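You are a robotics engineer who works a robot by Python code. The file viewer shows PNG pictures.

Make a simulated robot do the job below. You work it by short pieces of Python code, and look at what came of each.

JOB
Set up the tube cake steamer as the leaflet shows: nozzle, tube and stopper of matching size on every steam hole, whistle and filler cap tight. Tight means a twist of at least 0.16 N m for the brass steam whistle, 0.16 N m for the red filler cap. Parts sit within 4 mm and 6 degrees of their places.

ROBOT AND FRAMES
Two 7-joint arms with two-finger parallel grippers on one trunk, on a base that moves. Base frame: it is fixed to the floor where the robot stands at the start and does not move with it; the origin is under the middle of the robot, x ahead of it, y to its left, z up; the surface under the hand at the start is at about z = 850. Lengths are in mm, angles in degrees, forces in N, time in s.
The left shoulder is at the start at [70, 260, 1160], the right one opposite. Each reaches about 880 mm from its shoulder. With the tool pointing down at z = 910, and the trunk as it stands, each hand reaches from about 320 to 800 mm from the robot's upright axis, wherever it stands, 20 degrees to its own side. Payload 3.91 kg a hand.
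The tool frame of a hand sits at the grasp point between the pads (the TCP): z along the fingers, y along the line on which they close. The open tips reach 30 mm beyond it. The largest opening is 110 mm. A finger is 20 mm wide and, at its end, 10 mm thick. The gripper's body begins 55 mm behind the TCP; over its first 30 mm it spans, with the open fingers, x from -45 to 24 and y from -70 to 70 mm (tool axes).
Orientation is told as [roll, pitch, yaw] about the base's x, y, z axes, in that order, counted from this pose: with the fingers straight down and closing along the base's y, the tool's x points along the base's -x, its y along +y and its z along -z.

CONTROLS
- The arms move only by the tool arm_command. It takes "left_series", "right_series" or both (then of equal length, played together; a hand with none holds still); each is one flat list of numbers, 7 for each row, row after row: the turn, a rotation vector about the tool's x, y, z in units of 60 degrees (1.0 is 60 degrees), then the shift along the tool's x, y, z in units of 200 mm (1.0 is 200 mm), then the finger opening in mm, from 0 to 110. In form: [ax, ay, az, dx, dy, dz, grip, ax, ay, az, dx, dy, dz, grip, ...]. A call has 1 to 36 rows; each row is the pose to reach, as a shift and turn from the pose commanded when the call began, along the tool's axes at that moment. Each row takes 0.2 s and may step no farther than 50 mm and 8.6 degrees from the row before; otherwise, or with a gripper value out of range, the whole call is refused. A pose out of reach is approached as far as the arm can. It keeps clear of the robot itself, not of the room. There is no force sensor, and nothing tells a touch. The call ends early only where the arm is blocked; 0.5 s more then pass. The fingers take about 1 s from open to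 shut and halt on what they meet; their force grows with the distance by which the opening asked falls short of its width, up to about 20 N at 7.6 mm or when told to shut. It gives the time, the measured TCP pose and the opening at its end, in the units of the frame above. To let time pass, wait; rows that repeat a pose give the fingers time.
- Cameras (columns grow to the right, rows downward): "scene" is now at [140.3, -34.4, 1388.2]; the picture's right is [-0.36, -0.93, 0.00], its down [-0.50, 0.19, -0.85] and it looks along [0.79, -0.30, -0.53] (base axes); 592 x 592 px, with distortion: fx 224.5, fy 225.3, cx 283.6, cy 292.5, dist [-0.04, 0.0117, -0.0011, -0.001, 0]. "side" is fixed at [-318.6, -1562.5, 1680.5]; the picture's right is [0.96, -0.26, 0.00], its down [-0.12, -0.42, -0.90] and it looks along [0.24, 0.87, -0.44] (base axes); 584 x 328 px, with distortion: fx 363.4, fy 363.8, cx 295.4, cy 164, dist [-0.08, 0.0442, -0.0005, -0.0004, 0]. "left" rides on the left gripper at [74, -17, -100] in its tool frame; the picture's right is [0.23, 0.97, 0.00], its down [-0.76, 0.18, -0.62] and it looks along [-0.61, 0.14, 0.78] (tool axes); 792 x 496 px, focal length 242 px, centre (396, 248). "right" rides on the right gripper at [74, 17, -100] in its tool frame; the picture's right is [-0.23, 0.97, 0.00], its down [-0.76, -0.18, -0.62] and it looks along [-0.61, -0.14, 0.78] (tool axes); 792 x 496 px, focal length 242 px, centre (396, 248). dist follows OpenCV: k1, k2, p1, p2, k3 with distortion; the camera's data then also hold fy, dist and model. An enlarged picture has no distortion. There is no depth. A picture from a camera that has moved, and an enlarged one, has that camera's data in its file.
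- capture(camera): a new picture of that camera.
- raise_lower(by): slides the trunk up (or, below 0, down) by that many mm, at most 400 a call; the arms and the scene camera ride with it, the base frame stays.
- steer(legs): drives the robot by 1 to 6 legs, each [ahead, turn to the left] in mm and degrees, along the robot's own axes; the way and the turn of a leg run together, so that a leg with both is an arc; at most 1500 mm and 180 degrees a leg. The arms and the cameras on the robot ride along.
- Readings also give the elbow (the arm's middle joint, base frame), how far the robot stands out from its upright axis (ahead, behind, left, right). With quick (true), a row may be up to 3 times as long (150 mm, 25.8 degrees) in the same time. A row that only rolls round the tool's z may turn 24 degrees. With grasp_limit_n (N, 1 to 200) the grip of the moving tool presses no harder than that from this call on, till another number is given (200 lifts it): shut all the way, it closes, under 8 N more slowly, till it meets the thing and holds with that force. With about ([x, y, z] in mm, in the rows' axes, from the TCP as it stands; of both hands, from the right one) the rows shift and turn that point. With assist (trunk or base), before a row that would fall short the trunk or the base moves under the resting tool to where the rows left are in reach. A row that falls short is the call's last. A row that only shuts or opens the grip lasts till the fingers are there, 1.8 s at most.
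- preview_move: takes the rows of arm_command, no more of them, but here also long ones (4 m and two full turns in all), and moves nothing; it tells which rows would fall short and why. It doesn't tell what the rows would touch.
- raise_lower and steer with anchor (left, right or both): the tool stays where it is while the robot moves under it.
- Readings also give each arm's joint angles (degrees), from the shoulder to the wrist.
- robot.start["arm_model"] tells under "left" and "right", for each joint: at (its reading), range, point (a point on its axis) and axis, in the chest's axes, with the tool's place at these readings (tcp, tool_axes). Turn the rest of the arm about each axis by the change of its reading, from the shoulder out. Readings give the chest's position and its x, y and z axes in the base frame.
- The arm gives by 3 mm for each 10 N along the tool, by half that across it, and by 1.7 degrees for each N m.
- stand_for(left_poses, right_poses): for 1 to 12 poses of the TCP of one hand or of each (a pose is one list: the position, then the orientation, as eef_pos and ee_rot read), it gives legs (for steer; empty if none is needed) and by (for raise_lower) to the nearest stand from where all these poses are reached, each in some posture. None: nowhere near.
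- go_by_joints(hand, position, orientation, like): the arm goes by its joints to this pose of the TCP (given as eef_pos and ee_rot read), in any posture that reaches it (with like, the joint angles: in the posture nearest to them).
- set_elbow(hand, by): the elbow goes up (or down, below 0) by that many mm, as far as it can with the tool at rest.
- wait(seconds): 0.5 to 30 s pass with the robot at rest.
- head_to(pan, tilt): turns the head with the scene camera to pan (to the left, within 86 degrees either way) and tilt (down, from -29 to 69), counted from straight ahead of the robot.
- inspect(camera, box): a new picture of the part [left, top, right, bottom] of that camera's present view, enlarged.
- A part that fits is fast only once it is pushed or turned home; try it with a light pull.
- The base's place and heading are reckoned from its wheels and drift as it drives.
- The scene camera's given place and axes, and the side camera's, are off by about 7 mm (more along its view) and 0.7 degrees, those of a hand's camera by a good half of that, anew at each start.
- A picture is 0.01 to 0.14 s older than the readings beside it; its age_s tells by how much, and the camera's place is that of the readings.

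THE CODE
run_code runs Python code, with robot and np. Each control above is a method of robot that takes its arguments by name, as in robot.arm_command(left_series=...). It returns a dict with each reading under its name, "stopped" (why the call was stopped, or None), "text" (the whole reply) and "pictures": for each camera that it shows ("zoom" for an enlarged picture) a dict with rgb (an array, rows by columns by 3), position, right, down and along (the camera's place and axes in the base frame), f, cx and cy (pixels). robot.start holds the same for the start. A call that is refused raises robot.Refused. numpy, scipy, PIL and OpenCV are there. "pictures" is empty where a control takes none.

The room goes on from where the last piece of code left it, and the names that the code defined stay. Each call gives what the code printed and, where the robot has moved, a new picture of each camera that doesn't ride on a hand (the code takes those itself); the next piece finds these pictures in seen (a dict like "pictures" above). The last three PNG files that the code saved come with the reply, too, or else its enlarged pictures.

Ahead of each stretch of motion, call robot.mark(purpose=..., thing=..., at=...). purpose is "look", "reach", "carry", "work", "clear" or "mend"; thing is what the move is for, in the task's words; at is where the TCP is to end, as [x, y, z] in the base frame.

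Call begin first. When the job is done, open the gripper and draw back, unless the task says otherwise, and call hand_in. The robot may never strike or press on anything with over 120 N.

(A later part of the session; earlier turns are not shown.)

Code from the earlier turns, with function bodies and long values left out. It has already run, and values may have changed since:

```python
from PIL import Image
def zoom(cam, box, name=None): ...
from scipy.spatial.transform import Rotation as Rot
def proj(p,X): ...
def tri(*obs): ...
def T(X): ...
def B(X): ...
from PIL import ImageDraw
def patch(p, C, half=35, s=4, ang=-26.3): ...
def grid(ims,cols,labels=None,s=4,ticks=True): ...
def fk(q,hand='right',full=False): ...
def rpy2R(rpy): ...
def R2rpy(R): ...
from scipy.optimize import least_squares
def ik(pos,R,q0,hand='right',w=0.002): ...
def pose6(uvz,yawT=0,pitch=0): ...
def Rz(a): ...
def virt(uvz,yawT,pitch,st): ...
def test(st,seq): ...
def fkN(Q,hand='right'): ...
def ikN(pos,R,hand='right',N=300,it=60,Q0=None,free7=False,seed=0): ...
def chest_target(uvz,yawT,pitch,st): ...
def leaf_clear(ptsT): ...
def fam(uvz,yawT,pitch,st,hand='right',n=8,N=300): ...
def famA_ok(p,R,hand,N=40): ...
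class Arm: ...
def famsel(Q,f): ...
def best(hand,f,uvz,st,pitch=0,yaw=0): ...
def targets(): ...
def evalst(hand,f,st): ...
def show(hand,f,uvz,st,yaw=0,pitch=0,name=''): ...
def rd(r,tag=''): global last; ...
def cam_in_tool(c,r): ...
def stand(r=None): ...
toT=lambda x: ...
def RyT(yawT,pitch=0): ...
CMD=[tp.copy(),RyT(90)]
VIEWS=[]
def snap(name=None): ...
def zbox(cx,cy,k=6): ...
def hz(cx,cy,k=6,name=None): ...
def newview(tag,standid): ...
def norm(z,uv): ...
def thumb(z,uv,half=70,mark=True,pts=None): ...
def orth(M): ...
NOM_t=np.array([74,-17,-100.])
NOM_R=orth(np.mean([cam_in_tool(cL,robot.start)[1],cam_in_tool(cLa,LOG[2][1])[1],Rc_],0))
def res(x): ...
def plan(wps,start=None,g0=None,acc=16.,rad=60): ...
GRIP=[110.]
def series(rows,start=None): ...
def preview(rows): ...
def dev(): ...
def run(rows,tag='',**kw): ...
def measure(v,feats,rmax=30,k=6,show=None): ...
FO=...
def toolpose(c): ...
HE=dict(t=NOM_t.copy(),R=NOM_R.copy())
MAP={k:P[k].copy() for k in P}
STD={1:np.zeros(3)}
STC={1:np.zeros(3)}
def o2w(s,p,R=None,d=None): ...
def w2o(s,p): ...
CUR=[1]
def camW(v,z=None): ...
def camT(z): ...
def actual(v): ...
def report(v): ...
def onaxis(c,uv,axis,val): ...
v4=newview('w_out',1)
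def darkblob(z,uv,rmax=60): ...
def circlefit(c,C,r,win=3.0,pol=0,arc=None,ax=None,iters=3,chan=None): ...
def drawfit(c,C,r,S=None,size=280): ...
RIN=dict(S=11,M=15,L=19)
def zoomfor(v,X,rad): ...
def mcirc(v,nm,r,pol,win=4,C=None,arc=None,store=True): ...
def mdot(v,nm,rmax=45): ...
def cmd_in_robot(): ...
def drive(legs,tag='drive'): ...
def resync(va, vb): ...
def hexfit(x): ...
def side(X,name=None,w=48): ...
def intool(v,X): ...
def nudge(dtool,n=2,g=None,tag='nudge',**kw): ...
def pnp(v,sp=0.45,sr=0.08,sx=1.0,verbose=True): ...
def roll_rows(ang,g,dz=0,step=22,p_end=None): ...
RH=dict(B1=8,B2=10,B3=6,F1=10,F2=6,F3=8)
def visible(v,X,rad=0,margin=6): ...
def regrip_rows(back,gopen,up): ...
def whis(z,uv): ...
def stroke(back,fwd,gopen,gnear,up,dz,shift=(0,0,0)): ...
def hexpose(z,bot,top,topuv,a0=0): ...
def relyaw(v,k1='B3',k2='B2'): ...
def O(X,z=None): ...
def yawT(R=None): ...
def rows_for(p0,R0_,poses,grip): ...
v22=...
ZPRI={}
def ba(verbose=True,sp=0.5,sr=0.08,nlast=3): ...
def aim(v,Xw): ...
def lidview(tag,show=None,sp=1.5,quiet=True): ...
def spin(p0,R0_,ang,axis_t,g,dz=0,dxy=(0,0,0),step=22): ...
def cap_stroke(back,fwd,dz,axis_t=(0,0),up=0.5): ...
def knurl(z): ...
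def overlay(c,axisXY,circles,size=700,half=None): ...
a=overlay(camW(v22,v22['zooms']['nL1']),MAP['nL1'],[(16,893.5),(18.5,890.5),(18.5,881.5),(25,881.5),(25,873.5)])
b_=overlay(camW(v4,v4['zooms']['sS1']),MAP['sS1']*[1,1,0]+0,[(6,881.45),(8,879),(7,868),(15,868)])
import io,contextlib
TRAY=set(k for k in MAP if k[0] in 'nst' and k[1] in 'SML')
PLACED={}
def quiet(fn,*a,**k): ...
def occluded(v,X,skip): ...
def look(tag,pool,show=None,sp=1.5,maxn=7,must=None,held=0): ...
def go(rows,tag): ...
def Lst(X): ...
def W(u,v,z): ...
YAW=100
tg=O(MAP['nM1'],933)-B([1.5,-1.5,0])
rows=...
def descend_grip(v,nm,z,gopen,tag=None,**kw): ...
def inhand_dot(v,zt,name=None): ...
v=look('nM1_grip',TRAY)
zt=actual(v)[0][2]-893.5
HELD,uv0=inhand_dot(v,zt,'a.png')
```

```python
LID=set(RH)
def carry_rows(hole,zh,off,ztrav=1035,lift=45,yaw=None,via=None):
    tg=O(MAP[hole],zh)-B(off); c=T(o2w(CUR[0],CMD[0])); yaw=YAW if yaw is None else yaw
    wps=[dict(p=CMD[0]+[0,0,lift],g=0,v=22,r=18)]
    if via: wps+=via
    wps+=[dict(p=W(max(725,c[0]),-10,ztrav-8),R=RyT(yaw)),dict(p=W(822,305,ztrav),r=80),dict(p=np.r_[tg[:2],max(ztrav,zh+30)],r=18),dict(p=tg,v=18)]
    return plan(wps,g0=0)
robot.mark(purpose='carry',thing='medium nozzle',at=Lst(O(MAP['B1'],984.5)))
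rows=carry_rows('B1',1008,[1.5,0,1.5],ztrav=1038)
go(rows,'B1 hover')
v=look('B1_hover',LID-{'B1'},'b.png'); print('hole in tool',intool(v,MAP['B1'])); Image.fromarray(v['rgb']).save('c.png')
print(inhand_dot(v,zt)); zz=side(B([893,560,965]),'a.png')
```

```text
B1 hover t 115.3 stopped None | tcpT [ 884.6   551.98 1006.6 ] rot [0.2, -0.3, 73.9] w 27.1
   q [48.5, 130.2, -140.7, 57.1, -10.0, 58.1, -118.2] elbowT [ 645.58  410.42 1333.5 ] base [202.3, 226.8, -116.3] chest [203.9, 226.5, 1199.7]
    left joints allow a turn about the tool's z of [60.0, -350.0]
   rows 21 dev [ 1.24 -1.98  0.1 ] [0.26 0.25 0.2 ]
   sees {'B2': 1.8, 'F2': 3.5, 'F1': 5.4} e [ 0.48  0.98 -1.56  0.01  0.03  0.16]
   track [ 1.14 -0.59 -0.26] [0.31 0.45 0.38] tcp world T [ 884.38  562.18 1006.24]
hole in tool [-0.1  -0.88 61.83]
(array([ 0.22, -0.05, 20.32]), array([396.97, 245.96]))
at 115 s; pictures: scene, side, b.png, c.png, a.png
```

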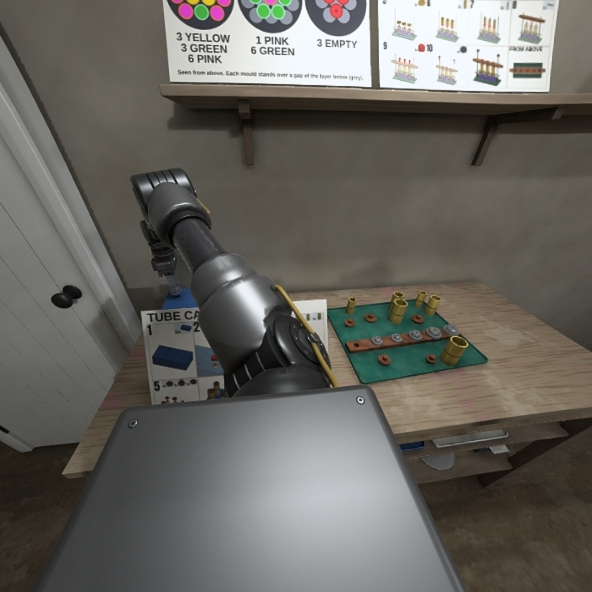

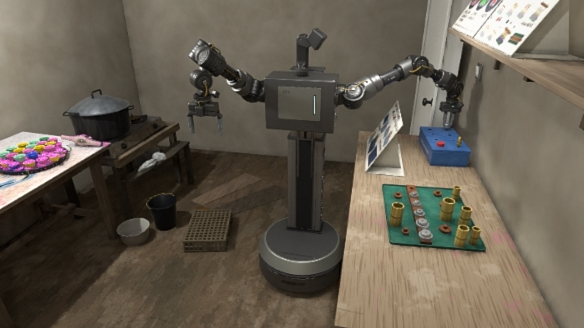

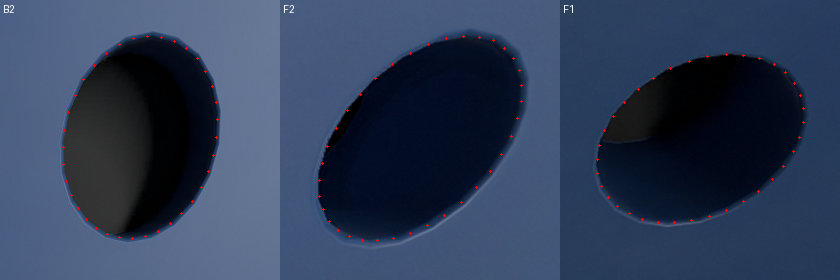

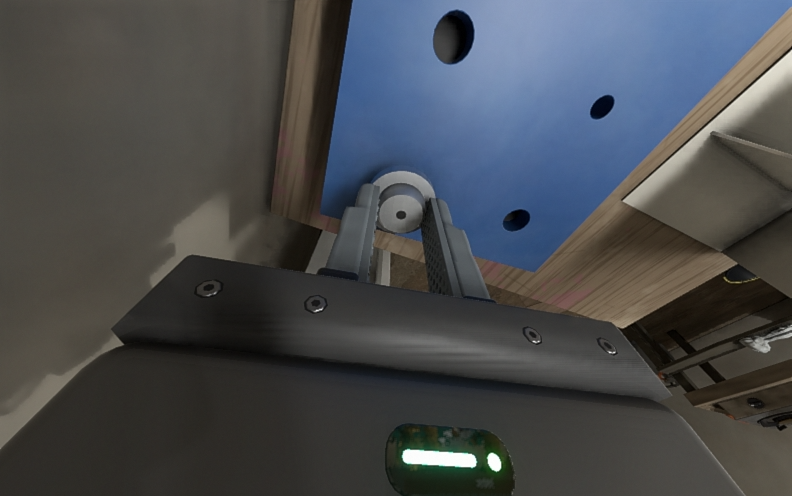

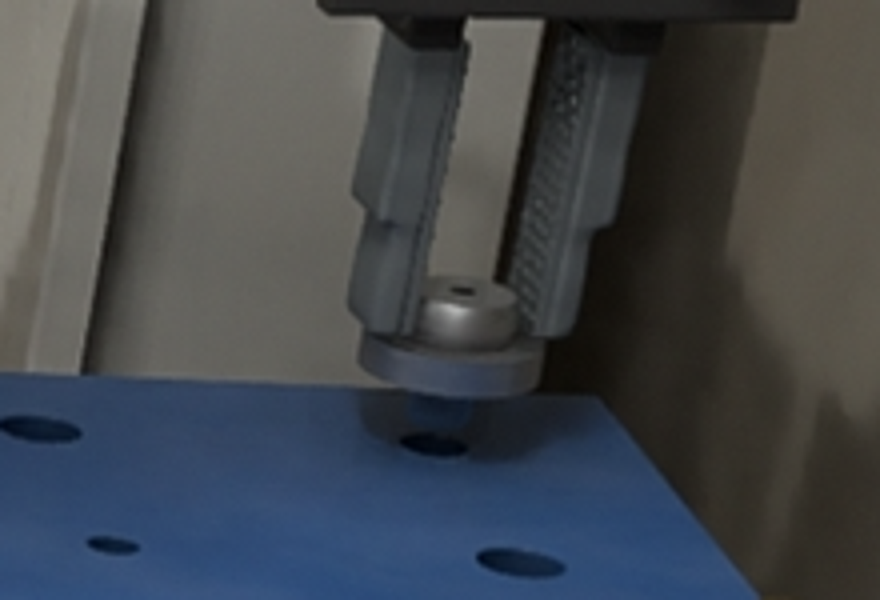

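```python
for vv in VIEWS:
    if vv['stand']==2 and (vv['tag'].startswith(('st_','stud_','wh_'))): vv['stand']=-2
    elif vv['tag'] in('neck_hover','cap_on','cap_turn1','cap_turn2'): vv['stand']=-3
for s in (-2,-3): STD[s]=STD[2].copy(); STC[s]=STC[2].copy()
import inspect as _i
EXTRA=[]
def ba(verbose=True,sp=0.6,sr=0.08,nlast=3):
    Vs=[v for v in VIEWS if v['obs'] and not v.get('skip')]
    names=sorted({k for v in Vs for k in v['obs']}); sids=sorted({v['stand'] for v in Vs}-{1})
    ni={k:9+3*i for i,k in enumerate(names)}; o=9+3*len(names); si={s:o+3*i for i,s in enumerate(sids)}; o+=3*len(sids)
    x=np.zeros(o+6*len(Vs)); x[:3]=HE['t']-NOM_t; x[3:6]=np.degrees(Rot.from_matrix(NOM_R.T@HE['R']).as_rotvec())
    for k in names: x[ni[k]:ni[k]+3]=MAP[k]
    for s in sids: x[si[s]:si[s]+3]=STD[s]
    TP=[toolpose(v['cam']) for v in Vs]; M0={k:MAP[k].copy() for k in names}
    def he(x): return NOM_t+x[:3], NOM_R@Rot.from_rotvec(np.radians(x[3:6])).as_matrix()
    blocks=[]
    def b0(x):
        t,R=he(x); out=[x[:3]/6,x[3:6]/0.5,x[6:9]/[0.4,0.3,0.4]]
        for (sx,sy),w,n in FO:
            Y=R.T@(np.array([sx*(10+x[6]),sy*(w/2+0.8+x[7]),30+x[8]])-t); out.append((Y[:2]/Y[2]-n)*1449/3.)
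        return np.concatenate(out)
    blocks.append((b0,list(range(9)),0))
    for k in names:
        z0,sz=ZPRI.get(k,(M0[k][2],6))
        blocks.append((lambda x,k=k,z0=z0,sz=sz:(x[ni[k]:ni[k]+3]-[M0[k][0],M0[k][1],z0])/[200,200,sz],list(range(ni[k],ni[k]+3)),0))
    for coef,sig in EXTRA:
        if all(k in ni for k in coef):
            blocks.append((lambda x,coef=coef,sig=sig:sum(c*x[ni[k]:ni[k]+3] for k,c in coef.items())/sig,[j for k in coef for j in range(ni[k],ni[k]+3)],0))
    for s in sids: blocks.append((lambda x,s=s:x[si[s]:si[s]+3]/[30,30,3],list(range(si[s],si[s]+3)),0))
    for i,v in enumerate(Vs):
        ks=list(v['obs']); s=v['stand']; n=np.array([v['obs'][k] for k in ks])
        def bv(x,i=i,ks=ks,s=s,n=n):
            t,R=he(x); e=x[o+6*i:o+6*i+6]
            p,Rt=o2w(s,TP[i][0]+e[:3],Rot.from_rotvec(np.radians(e[3:])).as_matrix()@TP[i][1],x[si[s]:si[s]+3] if s!=1 else np.zeros(3))
            Y=(np.array([x[ni[k]:ni[k]+3] for k in ks])-p-Rt@t)@(Rt@R)
            return np.r_[((Y[:,:2]/Y[:,2:]-n)*1449/0.8).ravel(),e/[sp,sp,sp,sr,sr,sr]]
        idx=list(range(6))+[j for k in ks for j in range(ni[k],ni[k]+3)]+list(range(o+6*i,o+6*i+6))+(list(range(si[s],si[s]+3)) if s!=1 else [])
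        blocks.append((bv,idx,2*len(ks)))
    for it in range(6):
        Hh=np.zeros((len(x),len(x))); g=np.zeros(len(x)); cost=0
        for fn,idx,nr in blocks:
            r0=fn(x); J=np.zeros((len(r0),len(idx)))
            for j,q in enumerate(idx):
                x[q]+=1e-4; J[:,j]=(fn(x)-r0)/1e-4; x[q]-=1e-4
            w=np.ones(len(r0))
            if it>1: w[:nr]=1/(1+(r0[:nr]/3)**2)
            Hh[np.ix_(idx,idx)]+=J.T@(J*w[:,None]); g[idx]+=J.T@(w*r0); cost+=(w*r0**2).sum()
        x=x-np.linalg.solve(Hh,g)
    sd=np.sqrt(np.diag(np.linalg.inv(Hh)))
    HE['t'],HE['R']=he(x)
    for k in names: MAP[k]=x[ni[k]:ni[k]+3].copy()
    for s in sids: STD[s]=x[si[s]:si[s]+3].copy()
    for i,v in enumerate(Vs): v['e']=x[o+6*i:o+6*i+6].copy()
    if verbose:
        print('cost',round(cost,1),'HE',x[:6],'sd',sd[:6],'finger',x[6:9])
        for k in names:
            if verbose is True or k in verbose: print('  ',k,T(MAP[k]),sd[ni[k]:ni[k]+3])
        for s in sids[-3:]: print('   stand',s,STD[s],sd[si[s]:si[s]+3])
        for v,(fn,idx,nr) in list(zip(Vs,blocks[-len(Vs):]))[-nlast:]:
            print('  ',v['tag'],v['e'],dict(zip(v['obs'],(np.linalg.norm(fn(x)[:nr].reshape(-1,2),axis=1)*0.8).round(1).tolist())))
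ba(list(RH),nlast=1)
print(T(MAP['B1']-2*MAP['B2']+MAP['B3']),T(MAP['F1']-2*MAP['F2']+MAP['F3']),[T(MAP['B'+i]-MAP['F'+i]) for i in '123'])
for a_,b_ in (('B1','B2'),('B2','B3'),('F1','F2'),('F2','F3'),('B2','F2')): EXTRA.append(({a_:1,b_:-1},np.array([1e4,1e4,0.08])))
EXTRA+=[({'B1':1,'B2':-2,'B3':1},np.array([.1,.1,1])),({'F1':1,'F2':-2,'F3':1},np.array([.1,.1,1])),({'B1':1,'B3':-1,'F1':-1,'F3':1},np.array([.1,.1,1]))]
ba(list(RH),nlast=6)
print('hole in tool',intool(v,MAP['B1']),inhand_dot(v,zt))
```

```text
cost 74.6 HE [-7.1  -0.66  2.77  0.34 -0.4  -0.05] sd [0.22 0.17 0.33 0.05 0.06 0.07] finger [-0.21  0.05 -0.02]
   B1 [884.48 562.1  944.77] [0.95 1.05 0.4 ]
   B2 [891.37 481.82 944.78] [0.83 0.93 0.33]
   B3 [898.2  401.44 944.96] [0.76 0.88 0.34]
   F1 [790.25 553.82 944.8 ] [0.93 0.96 0.37]
   F2 [797.07 473.65 944.75] [0.84 0.86 0.34]
   F3 [803.99 393.46 944.7 ] [0.78 0.82 0.36]
   stand -3 [3.05 6.7  0.13] [1.21 1.61 0.13]
   stand -2 [3.17 5.07 0.19] [1.11 1.22 0.1 ]
   stand 2 [3.2  4.   0.28] [0.93 0.6  0.07]
   B1_hover [ 0.51  0.53 -0.76 -0.01 -0.02 -0.05] {'B2': 0.0, 'F2': 0.3, 'F1': 0.5}
[-0.06 -0.1   0.17] [ 0.09 -0.03  0.01] [array([94.24,  8.28, -0.02]), array([94.3 ,  8.17,  0.03]), array([94.21,  7.98,  0.25])]
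cost 76.3 HE [-7.11 -0.66  2.76  0.35 -0.4  -0.04] sd [0.2  0.17 0.33 0.05 0.06 0.07] finger [-0.2   0.06  0.  ]
   B1 [884.47 561.99 944.84] [0.91 1.01 0.32]
   B2 [891.35 481.78 944.83] [0.82 0.92 0.32]
   B3 [898.23 401.57 944.85] [0.76 0.87 0.32]
   F1 [790.24 553.83 944.81] [0.93 0.94 0.32]
   F2 [797.1  473.63 944.81] [0.84 0.85 0.32]
   F3 [804.   393.44 944.8 ] [0.78 0.8  0.32]
   stand -3 [3.19 6.83 0.12] [1.17 1.26 0.11]
   stand -2 [3.27 5.21 0.18] [1.1  1.18 0.1 ]
   stand 2 [3.2  3.99 0.28] [0.93 0.6  0.07]
   cap_turn2 [-0.23 -0.67 -0.47 -0.02  0.01  0.02] {'F2': 0.2, 'F3': 0.3}
   cap_turn3 [-0.53 -0.21  0.98  0.03  0.01 -0.01] {'B2': 0.1, 'B3': 0.3, 'F3': 0.6}
   cap_test [ 0.02 -0.32  0.03 -0.   -0.    0.07] {'B1': 0.3, 'B2': 0.1, 'B3': 0.2}
   nM1_hover [ 0.95 -0.33 -0.02 -0.01 -0.06  0.01] {'nM1': 0.1, 'nS1': 0.1, 'sM1': 0.1, 'sM2': 0.3}
   nM1_grip [-0.81  0.14  0.82 -0.01  0.03  0.01] {'nS1': 0.1, 'sM2': 0.2, 'sM1': 0.0}
   B1_hover [ 0.5   0.52 -0.73 -0.01 -0.03 -0.06] {'B2': 0.1, 'F2': 0.2, 'F1': 0.5}
hole in tool [ 0.26 -0.28 62.23] (array([ 0.1 , -0.09, 20.32]), array([396.96, 245.95]))
at 115 s; pictures: 329_zoom.png
```

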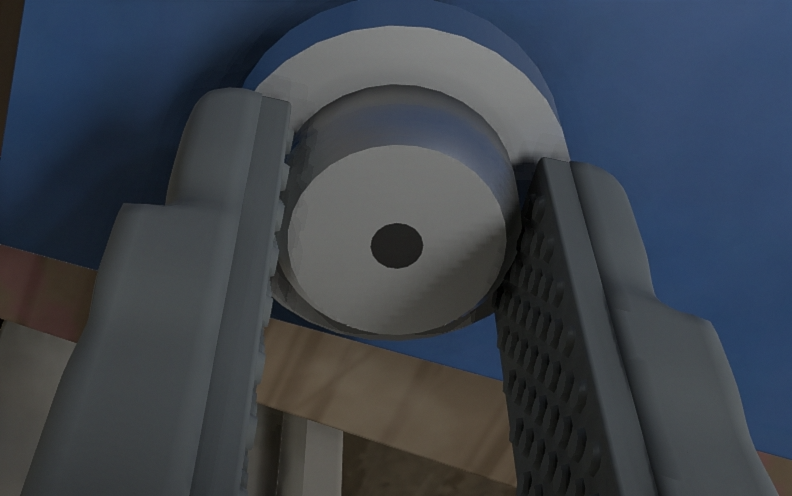

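```python
def insert(v,Xw,held,press,g=0.,tag='insert',step=8.):
    """bring tool point `held` onto world point Xw, then press `press` mm further"""
    p,R=o2w(v['stand'],*actual(v)); d=w2o(CUR[0],Xw)-w2o(CUR[0],p+R@held); h=-d[2]+press
    print('   shift',T(d)); n=max(3,int(np.ceil(h/step))+1); s=np.linspace(0,1,n+1)[1:]; s=0.5*s+0.5*(1-np.cos(np.pi*s))/2
    return run([(CMD[0]+np.r_[d[:2]*min(1,(i+1)/(1 if np.linalg.norm(d[:2])<1.5 else 1.3)),-h*x],CMD[1],g) for i,x in enumerate(s)],tag)
HELD=inhand_dot(v,zt)[0]
insert(v,MAP['B1'],HELD+[0,0,20],4.5)
v=look('B1_in',LID-{'B1'}); print('hole in tool',intool(v,MAP['B1'])); print(inhand_dot(v,zt,'b.png')); zz=side(B([893,560,965]),'a.png')
```

```text
shift [  0.08  -0.01 -21.91]
insert t 116.7 stopped None | tcpT [884.28 550.59 986.4 ] rot [-0.2, -0.3, 73.7] w 27.1
   q [51.5, 129.5, -142.6, 56.9, -9.8, 55.9, -118.3] elbowT [ 648.38  416.04 1319.8 ] base [202.3, 226.8, -116.3] chest [203.7, 226.1, 1199.9]
    left joints allow a turn about the tool's z of [60.0, -350.0]
   rows 5 dev [ 0.84 -3.36  6.31] [ 0.33 -0.14 -0.  ]
   sees {'B2': 0.1, 'F2': 0.3, 'F1': 0.4} e [ 0.12  2.18 -0.73 -0.    0.   -0.01]
   track [ 0.84 -0.92  7.06] [ 0.22 -0.19  0.11] tcp world T [884.11 561.92 987.15]
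hole in tool [ 0.13 -0.19 42.32]
(array([ 0.03, -0.14, 20.32]), array([396.37, 246.39]))
at 117 s; pictures: scene, side, b.png, a.png
```

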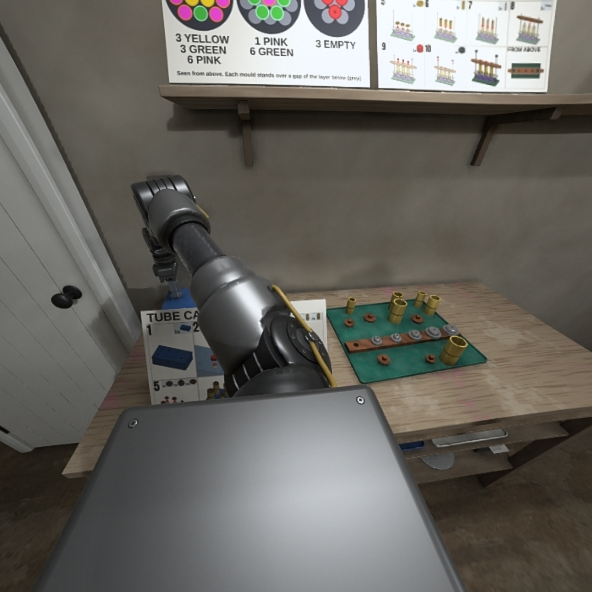

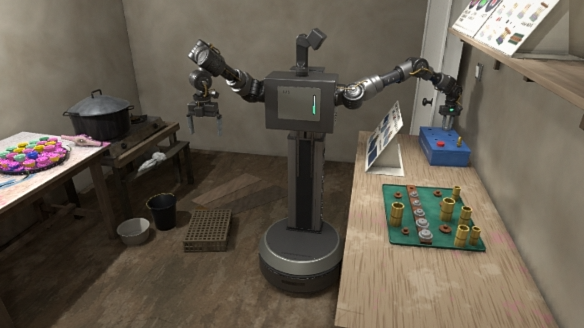

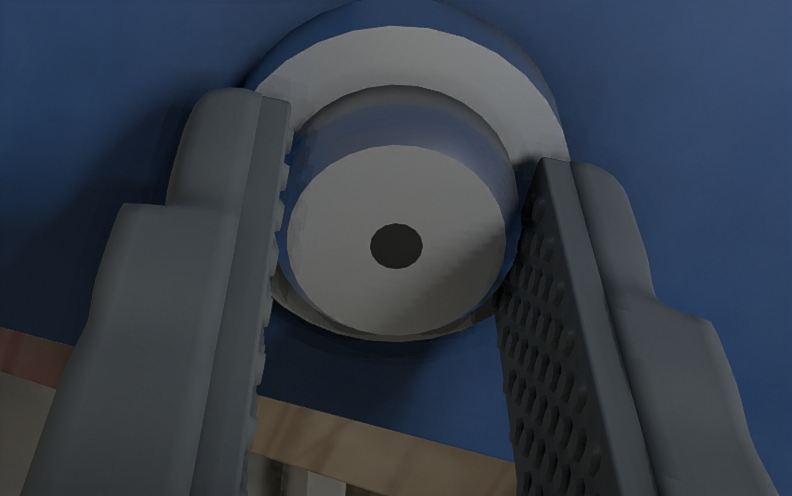

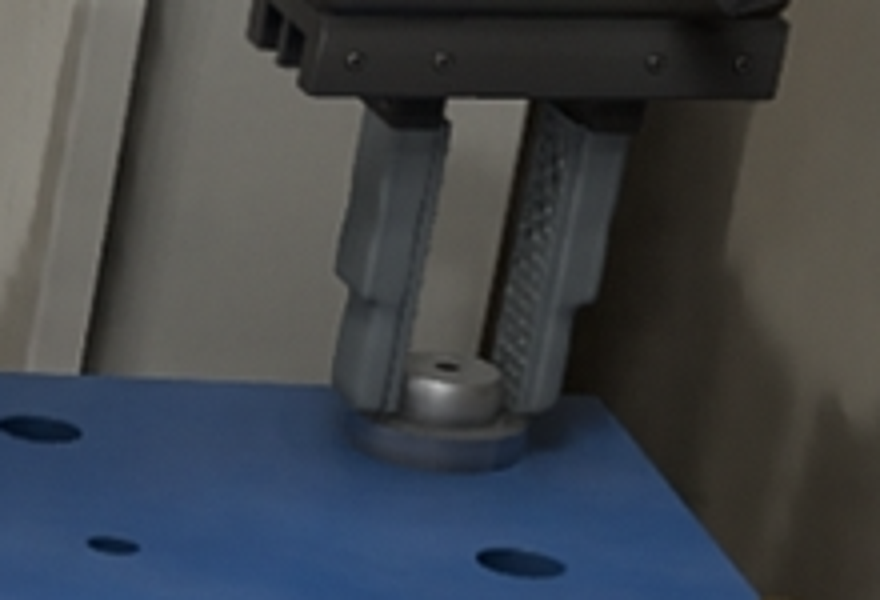

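```python
X0=B([893,560,942]); print([ (4*(proj(zz,X0+[0,0,h])-proj(zz,X0))).round(1) for h in (20,22)])
z=hz(400,200,4,'b.png'); ct=camT(z)
for zb in (39,40.3,42.3):
    f=circlefit(ct,[0,0,zb],21,1.5,0,arc=[(-55,35)]); print('flange bottom',zb,f and (f[0],round(f[1],2),round(f[2],2)))
for zb in (30,31.3,33):
    f=circlefit(ct,[0,0,zb],21,1.5,0,arc=[(-50,40),(150,200)]); print('flange top',zb,f and (f[0],round(f[1],2),round(f[2],2)))
for zb in (19,20.3,22):
    f=circlefit(ct,[0,0,zb],12.2,1.0,0); print('top',zb,f and (f[0],round(f[1],2),round(f[2],2)))
uv=proj(zz,B([893,560,950])); Image.fromarray(zz['rgb']).crop((int(uv[0])-45,int(uv[1])-25,int(uv[0])+45,int(uv[1])+25)).point(lambda x:min(255,x*2)).resize((1080,600),Image.BICUBIC).save('a.png')
```

```text
[array([ 14.9, -76.6]), array([ 16.4, -84.3])]
flange bottom 39 (array([ 0.85, -0.3 , 39.  ]), np.float64(20.56), np.float64(1.0))
flange bottom 40.3 (array([ 0.2 , -0.13, 40.3 ]), np.float64(20.76), np.float64(1.0))
flange bottom 42.3 (array([-0.79,  0.12, 42.3 ]), np.float64(21.09), np.float64(1.0))
flange top 30 (array([ 0.84, -0.34, 30.  ]), np.float64(20.59), np.float64(1.0))
flange top 31.3 (array([ 0.16, -0.16, 31.3 ]), np.float64(20.8), np.float64(1.0))
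flange top 33 (array([-0.72,  0.07, 33.  ]), np.float64(21.08), np.float64(1.0))
top 19 (array([ 0.85, -0.35, 19.  ]), np.float64(12.08), np.float64(0.82))
top 20.3 (array([ 0.11, -0.15, 20.3 ]), np.float64(12.21), np.float64(0.83))
top 22 (array([-0.85,  0.09, 22.  ]), np.float64(12.38), np.float64(0.84))
at 117 s; pictures: b.png, a.png
```

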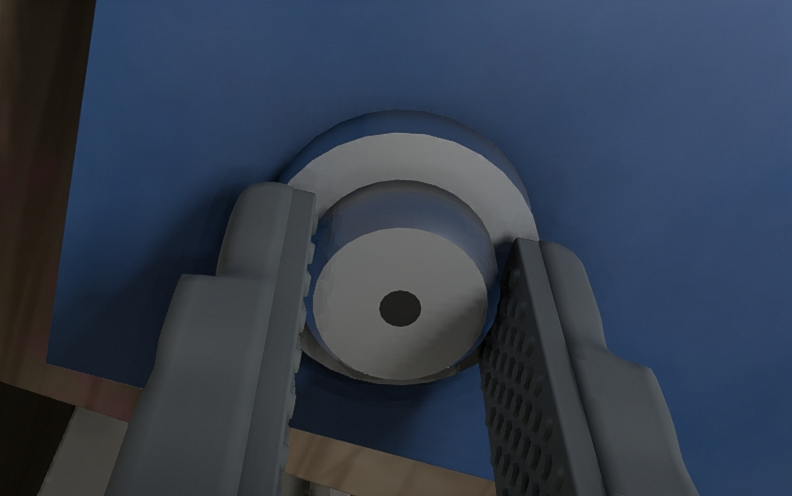

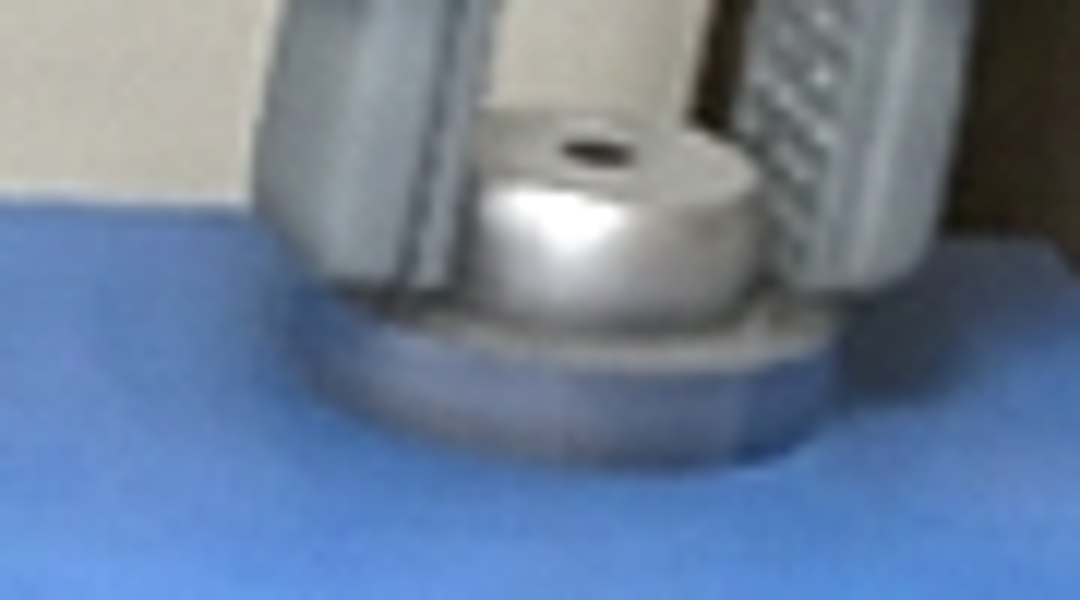

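```python
def centroid_dark(z,uv,hw,hh):
    g=z['rgb'].astype(float).sum(2); uv=np.array(uv,float)
    for it in range(4):
        x0,y0=int(round(uv[0]))-hw,int(round(uv[1]))-hh; w=g[y0:y0+2*hh+1,x0:x0+2*hw+1]
        bg=np.percentile(w,65); m=np.clip(bg-w-0.35*(bg-w.min()),0,None); yy,xx=np.mgrid[:w.shape[0],:w.shape[1]]
        uv=np.array([x0+(m*xx).sum()/m.sum()+.5,y0+(m*yy).sum()/m.sum()+.5])
    return uv
SB=[400,112,496,166]
def sidepic(name=None):
    z=zoom('side',SB)
    if name: Image.fromarray(z['rgb']).resize((1168,656),Image.BICUBIC).save(name)
    return z
zs1=sidepic('a.png')
for k in RH: print(k,proj(zs1,MAP[k]))
```

```text
B1 [266.29 108.45]
B2 [288.66 137.89]
B3 [312.68 169.49]
F1 [167.72 104.94]
F2 [186.48 134.12]
F3 [206.64 165.45]
at 117 s; pictures: a.png
```

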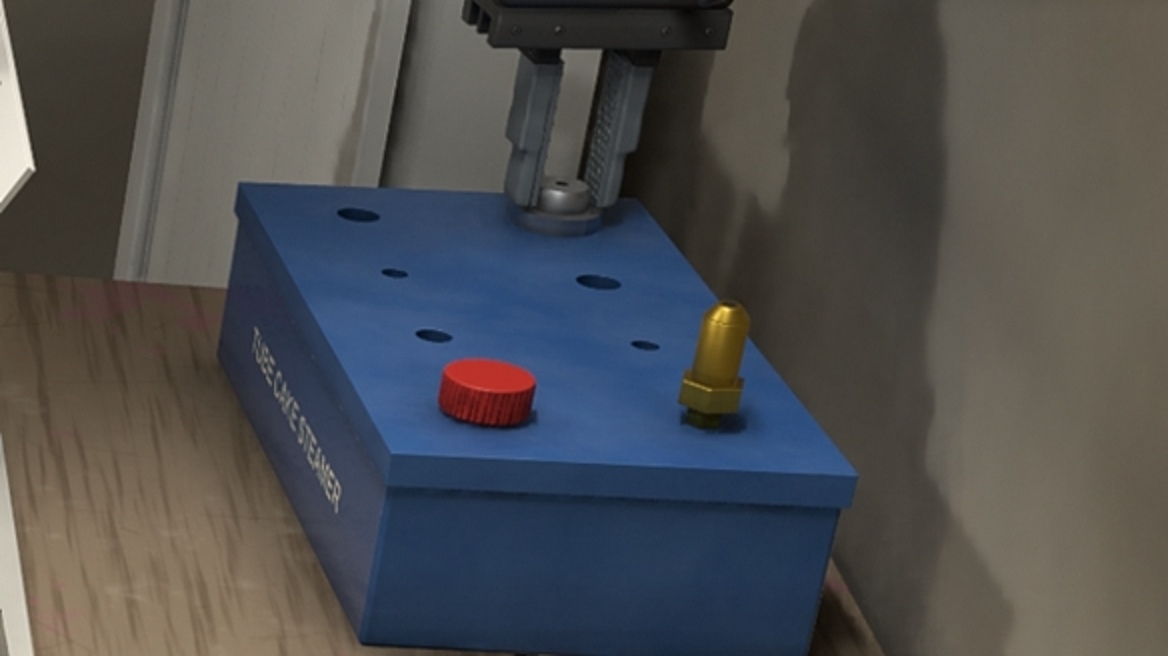

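```python
SO={k:centroid_dark(zs1,np.array(uv)/2,15,7) for k,uv in dict(B2=(598,282),B3=(645,345),F1=(358,215),F2=(394,273),F3=(434,336)).items()}
def sidecam(x,z):
    R=Rot.from_rotvec(np.radians(x[3:6])).as_matrix(); c=dict(z); c['position']=np.array(z['position'])+x[:3]
    for k in ('right','down','along'): c[k]=R@np.array(z[k])
    return c
s=least_squares(lambda x:np.r_[np.concatenate([(proj(sidecam(x,zs1),MAP[k])-SO[k])/0.1 for k in SO]),x[:3]/12,x[3:]/0.8],np.zeros(6)); SX=s.x
print(SX,(s.fun[:10]*0.1).round(2))
def sideheight(z,hole,uv):
    c=sidecam(SX,z); r=least_squares(lambda x:proj(c,MAP[hole]+B([x[0],0,x[1]]))-uv,[0,20.]); return r.x
d=centroid_dark(zs1,(281,92),6,3); print(d,'du, height above lid',sideheight(zs1,'B1',d))
print('flange front bottom edge predicted',proj(sidecam(SX,zs1),MAP['B1']+21*B([-0.23,-0.973,0]))*2)
Image.fromarray(overlay(sidecam(SX,zs1),MAP['B1'],[(21,MAP['B1'][2]),(21,MAP['B1'][2]+9),(12.2,MAP['B1'][2]+20)])).point(lambda x:min(255,x*1.8)).save('a.png')
```

```text
[ -7.74 -18.41   5.94  -0.09  -0.2    0.48] [ 0.26  0.01 -0.22 -0.   -0.04 -0.04 -0.21  0.07  0.2  -0.04]
[280.94  91.58] du, height above lid [ 0.45 20.87]
flange front bottom edge predicted [549.77 236.29]
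at 117 s; pictures: a.png
```

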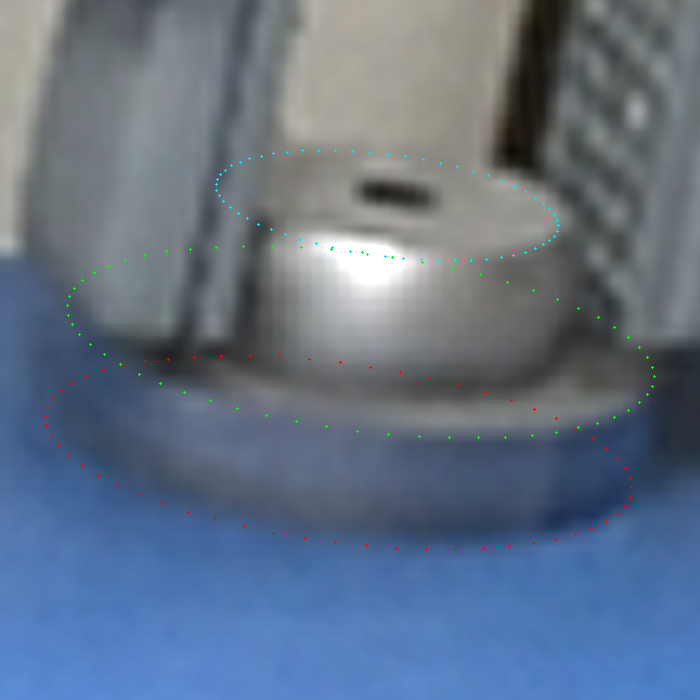

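```python
robot.mark(purpose='work',thing='medium nozzle',at=Lst(CMD[0]+[0,0,6]))
nudge([0,0,4.0],2,tag='press')
v=look('B1_in2',LID-{'B1'}); print('hole in tool',intool(v,MAP['B1'])); print(inhand_dot(v,zt,'b.png'))
zs2=sidepic(); d=centroid_dark(zs2,(281,92),6,3); print(d,'du, height above lid',sideheight(zs2,'B1',d),{k:(centroid_dark(zs2,SO[k],15,7)-SO[k]).round(2) for k in SO})
```

```text
press t 117.3 stopped None | tcpT [884.28 550.59 986.3 ] rot [-0.4, -0.2, 73.9] w 27.1
   q [51.8, 129.4, -142.8, 56.6, -9.8, 55.9, -118.3] elbowT [ 646.55  416.59 1317.9 ] base [202.3, 226.8, -116.3] chest [200.5, 226.2, 1200.2]
    left joints allow a turn about the tool's z of [60.0, -350.0]
   rows 2 dev [ 0.84 -3.36 10.21] [ 0.27 -0.36  0.2 ]
   sees {'B2': 0.1, 'F2': 0.1, 'F1': 0.2} e [ 0.17  2.13 -0.82 -0.01 -0.   -0.03]
   track [ 0.79 -0.91 10.9 ] [ 0.22 -0.35  0.13] tcp world T [884.06 561.93 986.99]
hole in tool [ 0.13 -0.13 42.15]
(array([ 0.01, -0.13, 20.32]), array([396.35, 246.6 ]))
[280.91  91.59] du, height above lid [ 0.43 20.86] {'B2': array([-0.  ,  0.01]), 'B3': array([0.01, 0.02]), 'F1': array([-0.04, -0.01]), 'F2': array([-0.07, -0.01]), 'F3': array([-0.01, -0.01])}
at 117 s; pictures: scene, side, b.png
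```

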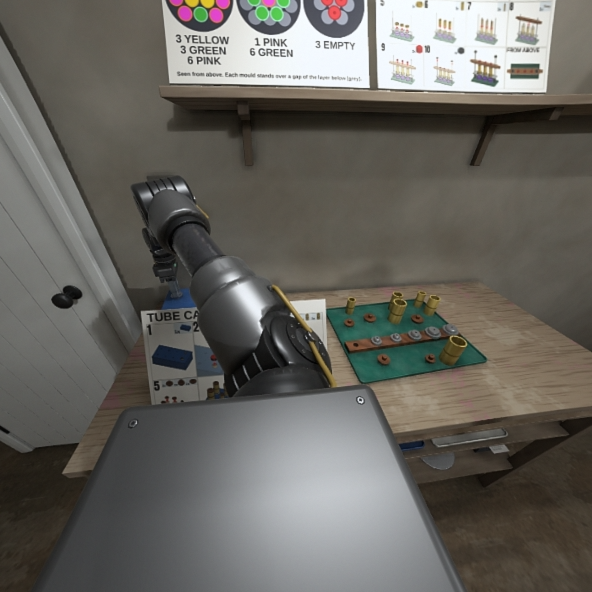

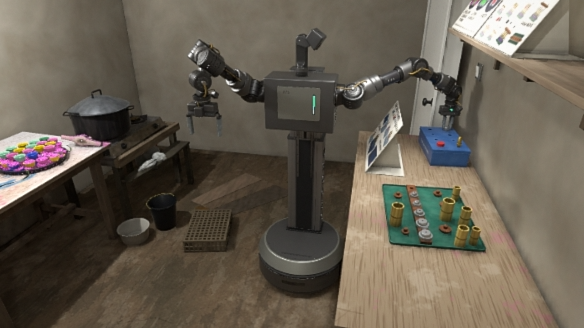

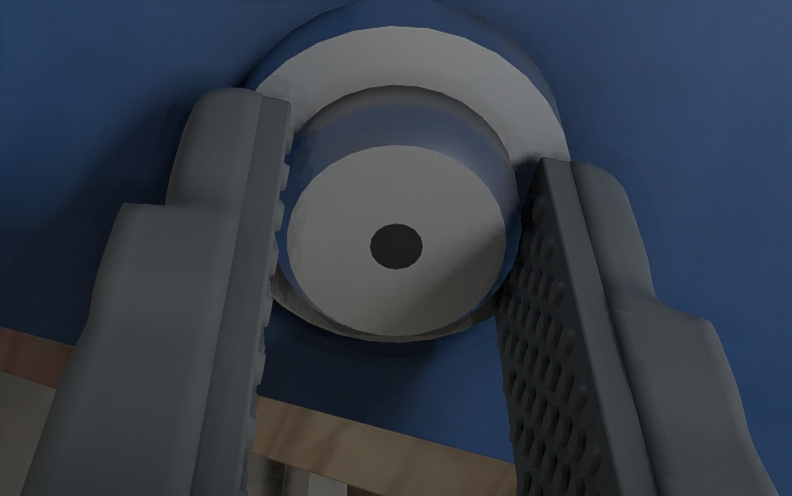

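```python
nudge([0,0,-13.0],3,tag='pull')
v=look('B1_pull',LID-{'B1'}); print('hole in tool',intool(v,MAP['B1'])); print(inhand_dot(v,zt))
zs2=sidepic('a.png'); d=centroid_dark(zs2,(281,91),6,3); print(d,'du, height above lid',sideheight(zs2,'B1',d),{k:(centroid_dark(zs2,SO[k],15,7)-SO[k]).round(2) for k in SO})
```

```text
pull t 118.4 stopped None | tcpT [884.6 552.2 989.2] rot [0.0, 0.0, 73.9] w 27.1
   q [51.1, 129.6, -142.4, 56.7, -9.6, 56.8, -118.2] elbowT [ 646.84  411.71 1322.  ] base [202.3, 226.8, -116.3] chest [204.1, 227.8, 1198.3]
    left joints allow a turn about the tool's z of [60.0, -350.0]
   rows 3 dev [ 1.16 -1.75  0.11] [0.  0.  0.2]
   sees {'B2': 0.2, 'F2': 0.1, 'F1': 0.2} e [ 1.87 -0.71 -0.26 -0.01  0.    0.04]
   track [ 1.73 -0.63  0.79] [-0.05  0.17  0.05] tcp world T [884.99 562.2  989.88]
hole in tool [ 0.11  0.42 45.04]
(array([-0.02, -0.1 , 20.32]), array([396.6 , 246.85]))
[282.25  88.64] du, height above lid [ 1.12 24.  ] {'B2': array([-0.06, -0.05]), 'B3': array([ 0.  , -0.02]), 'F1': array([-0.32,  0.01]), 'F2': array([ 0.05, -0.  ]), 'F3': array([ 0.03, -0.02])}
at 118 s; pictures: scene, side, a.png
```

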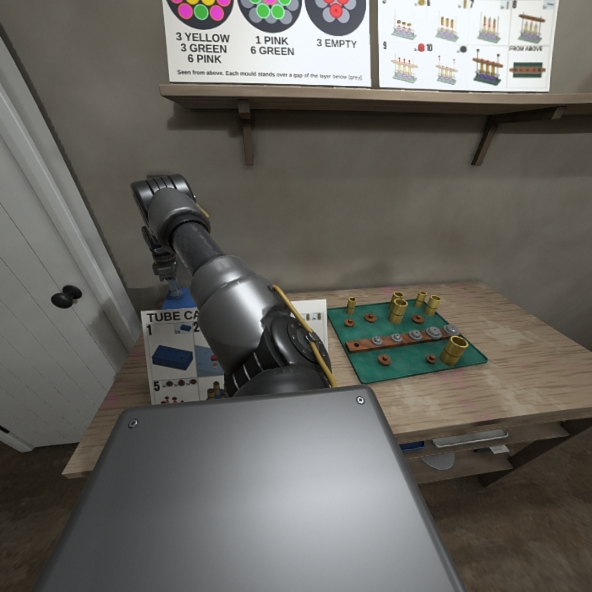

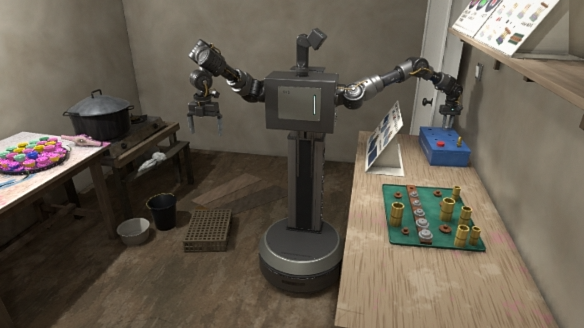

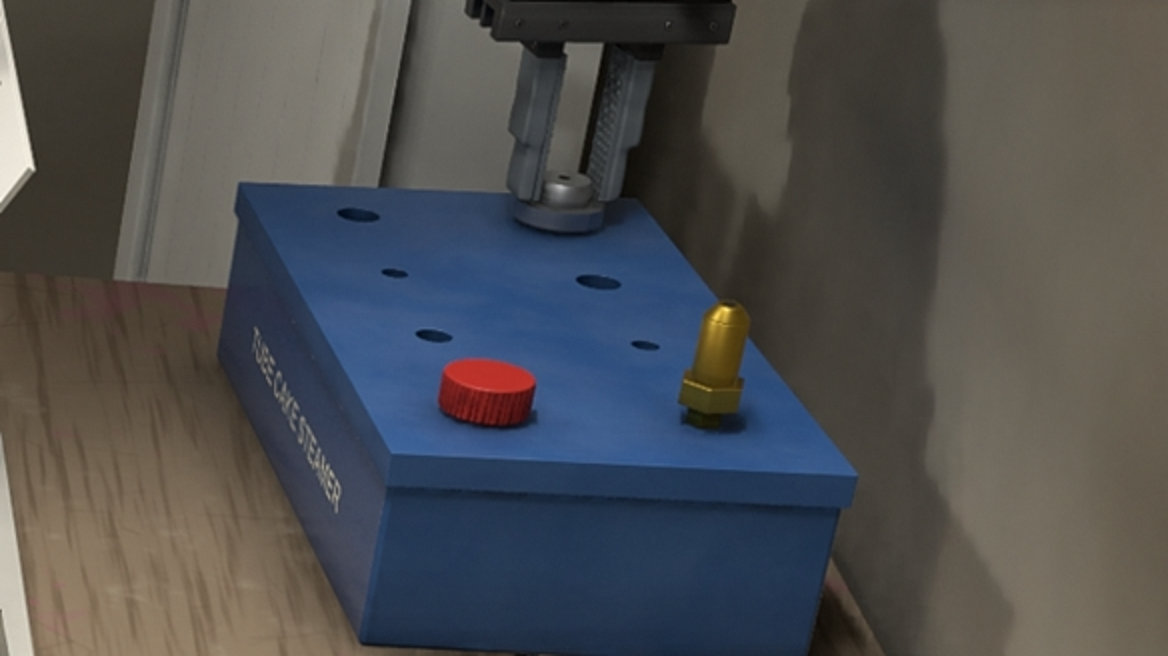

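```python
def release(gopen,thing,up=2.0):
    robot.mark(purpose='clear',thing=thing,at=Lst(CMD[0]+[0,0,up]))
    return run([(CMD[0]+[0,0,up],CMD[1],float(gopen))],'open')
def reach_rows(nm,zh,g,off=(3,-2,0),ztrav=1025,lift=30,yaw=None,zlow=None,via=None):
    tg=O(MAP[nm],zh)-B(off); yaw=YAW if yaw is None else yaw; c=T(o2w(CUR[0],CMD[0])); t=T(MAP[nm]); zlow=zlow or ztrav-10
    wps=[dict(p=CMD[0]+[0,0,max(lift,ztrav-CMD[0][2])],v=32,r=20)]
    if via: wps+=via
    wps+=[dict(p=W(822,305,ztrav),r=80),dict(p=W(max(730,t[0]),0,zlow),R=RyT(yaw),g=g,r=60),dict(p=np.r_[tg[:2],max(zh+50,zlow-15)],r=25),dict(p=tg,v=25)]
    return plan(wps)
robot.mark(purpose='carry',thing='medium nozzle',at=Lst(CMD[0]-[0,0,3]))
nudge([0,0.3,5.0],2,tag='reseat')
zs2=sidepic(); d=centroid_dark(zs2,(281,91),6,3); print('height',sideheight(zs2,'B1',d))
release(40,'medium nozzle')
def placed(nm,hole,h):
    MAP[nm]=MAP[hole]+[0,0,h]; ZPRI[nm]=(MAP[nm][2],0.7); PLACED[nm]=hole
placed('nB1','B1',20.7); LID.discard('B1')
robot.mark(purpose='reach',thing='small nozzle',at=Lst(O(MAP['nS1'],913.5)))
go(reach_rows('nS1',932,36,off=(4,-2,0.5)),'nS1 hover')
v=look('nS1_hover',TRAY,'a.png',must='nS1'); print('target in tool',intool(v,MAP['nS1'])); Image.fromarray(v['rgb']).save('b.png')
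zs2=sidepic('c.png'); d=centroid_dark(zs2,(281,91),6,3); print('height',sideheight(zs2,'B1',d))
```

```text
reseat t 119.2 stopped None | tcpT [884.56 552.07 985.5 ] rot [-0.1, 0.0, 73.9] w 27.1
   q [51.4, 129.6, -142.6, 57.0, -9.5, 56.2, -118.2] elbowT [ 647.21  414.35 1320.9 ] base [202.3, 226.8, -116.3] chest [203.9, 227.5, 1198.4]
    left joints allow a turn about the tool's z of [60.0, -350.0]
   rows 2 dev [ 1.41 -1.83  1.41] [ 0.02 -0.1   0.2 ]
height [ 0.29 21.11]
open t 120.1 stopped None | tcpT [882.91 554.27 987.8 ] rot [-0.1, 0.0, 73.9] w 40.1
   q [51.1, 129.8, -142.5, 57.2, -9.5, 56.2, -118.3] elbowT [ 644.57  413.6  1323.4 ] base [202.3, 226.8, -116.2] chest [204.4, 228.0, 1198.4]
    left joints allow a turn about the tool's z of [60.0, -350.0]
   rows 1 dev [-0.23  0.36  1.71] [ 0.02 -0.1   0.2 ]
nS1 hover t 124.9 stopped None | tcpT [ 648.25 -132.83  932.8 ] rot [0.0, -0.3, 74.0] w 36.3
   q [-40.1, 131.1, -5.6, 102.9, -33.1, 19.8, -42.3] elbowT [ 628.36   43.07 1368.9 ] base [202.3, 226.8, -116.3] chest [204.3, 228.2, 1198.8]
    left joints allow a turn about the tool's z of [140.0, -220.0]
   rows 22 dev [ 3.3  -2.57  1.3 ] [0.3  0.05 0.3 ]
   sees {'nS1': 1.0, 'nS2': 0.9, 'sL1': 0.7, 'sM2': 0.7, 'sM1': 1.1} e [-0.61 -0.89  1.34  0.    0.1  -0.03]
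   track [ 3.17 -2.48  1.32] [0.36 0.05 0.26] tcp world T [ 651.28 -125.    932.82]
target in tool [-0.08 -0.89 39.53]
height [ 0.28 20.87]
at 125 s; pictures: scene, side, a.png, b.png, c.png
```

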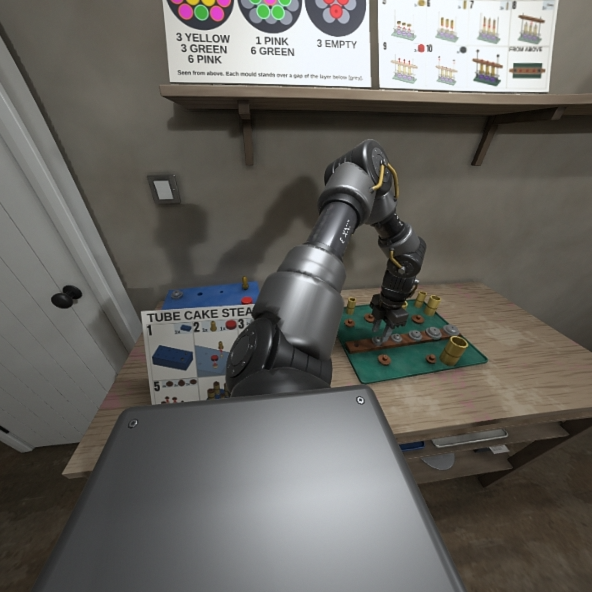

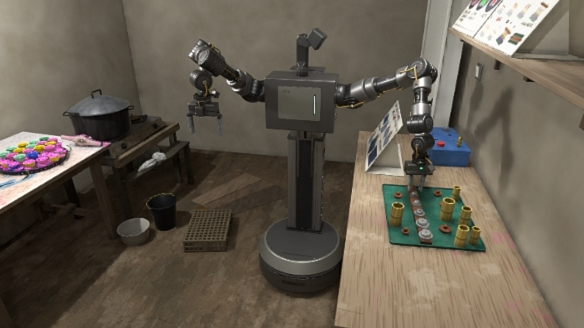

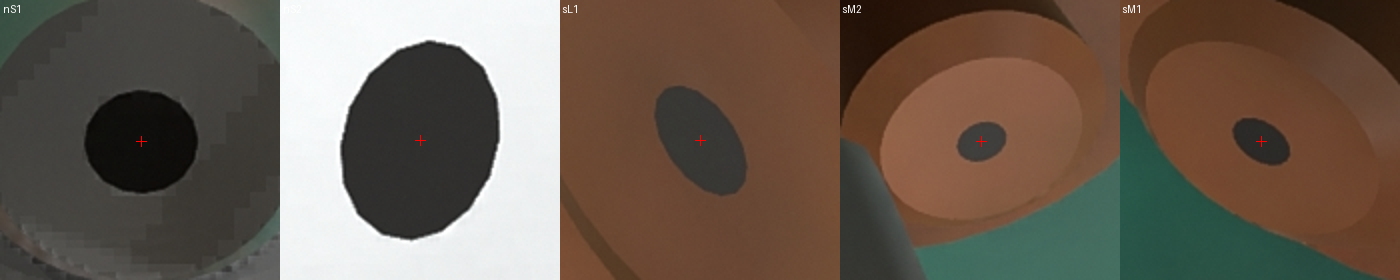

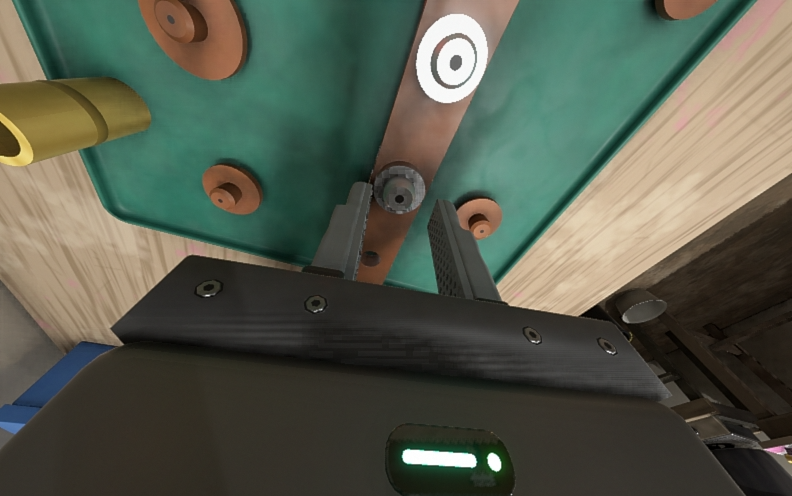

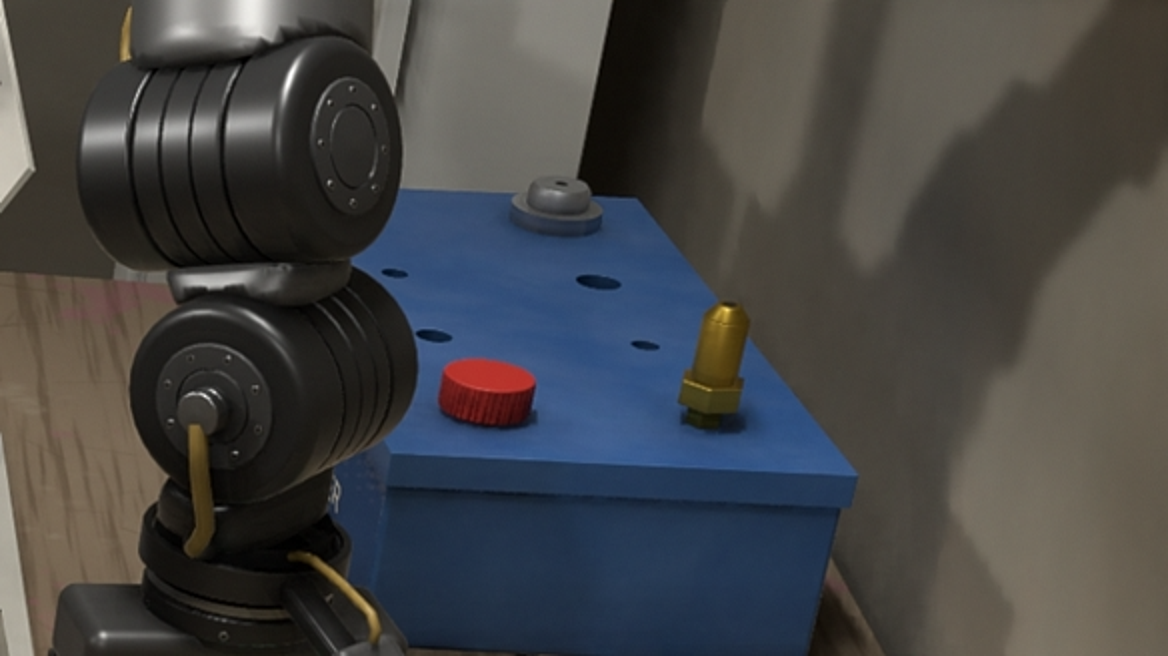

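```python
def pick_nozzle(v,nm,thing):
    d=2*RIN[nm[1]]-1
    descend_grip(v,nm,913.8,d+8); TRAY.discard(nm)
    assert d-4<last['left_width']<d+1, last['left_width']
    v=look(nm+'_grip',TRAY); zt=actual(v)[0][2]-893.5
    H,uv=inhand_dot(v,zt); print('   in hand',H,uv); assert np.abs(H[:2]).max()<3
    return zt,uv
def to_hole(hole,thing,zt,off=[1.5,-0.5,1.0]):
    robot.mark(purpose='carry',thing=thing,at=Lst(O(MAP[hole],986)))
    go(carry_rows(hole,1007,off,ztrav=1036),hole+' hover')
    v=look(hole+'_hover',(LID|set(PLACED))-{hole},'b.png'); print('   hole in tool',intool(v,MAP[hole])); Image.fromarray(v['rgb']).save('c.png')
    H,uv=inhand_dot(v,zt); print('   in hand',H,uv); zz=side(MAP[hole]+B([10,3,20]),'a.png')
    return v,H
zt,uv0=pick_nozzle(v,'nS1','small nozzle')
v,HELD=to_hole('F2','small nozzle',zt)
```

```text
nS1 grip t 126.6 stopped None | tcpT [ 648.45 -130.05  910.5 ] rot [0.0, -0.4, 74.0] w 19.4
   q [-43.5, 130.2, -4.6, 102.1, -31.8, 18.0, -42.3] elbowT [ 633.77   33.25 1351.6 ] base [202.3, 226.8, -116.3] chest [204.2, 228.2, 1198.8]
    left joints allow a turn about the tool's z of [140.0, -220.0]
   rows 4 dev [ 2.67 -0.27 -1.98] [0.39 0.07 0.3 ]
   sees {'nS2': 0.4, 'sL1': 0.8, 'sM2': 0.6, 'sM1': 1.3} e [ 0.76  0.23  1.85  0.01  0.01 -0.02]
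   track [ 3.36 -1.65 -0.06] [0.34 0.12 0.28] tcp world T [ 652.29 -123.68  912.42]
   in hand [ 0.96 -0.1  18.92] [398.8  240.86]
F2 hover t 131.1 stopped None | tcpT [ 794.7   463.04 1004.6 ] rot [0.0, -0.4, 74.0] w 19.4
   q [37.2, 143.4, -120.2, 94.6, -20.7, 35.3, -116.8] elbowT [ 589.32  411.4  1418.4 ] base [202.3, 226.8, -116.3] chest [203.8, 226.7, 1197.1]
    left joints allow a turn about the tool's z of [80.0, -290.0]
   rows 20 dev [-0.65 -2.63 -1.4 ] [0.39 0.07 0.3 ]
   sees {'F3': 0.5, 'B2': 2.5, 'nB1': 2.8} e [ 1.19  0.38  1.01  0.03  0.06 -0.16]
   track [-0.17 -1.12  0.69] [0.45 0.14 0.12] tcp world T [ 795.43  473.   1006.69]
   hole in tool [ 0.18 -1.82 61.88]
   in hand [ 0.85 -0.06 18.92] [398.94 241.71]
at 131 s; pictures: scene, side, b.png, c.png, a.png
```

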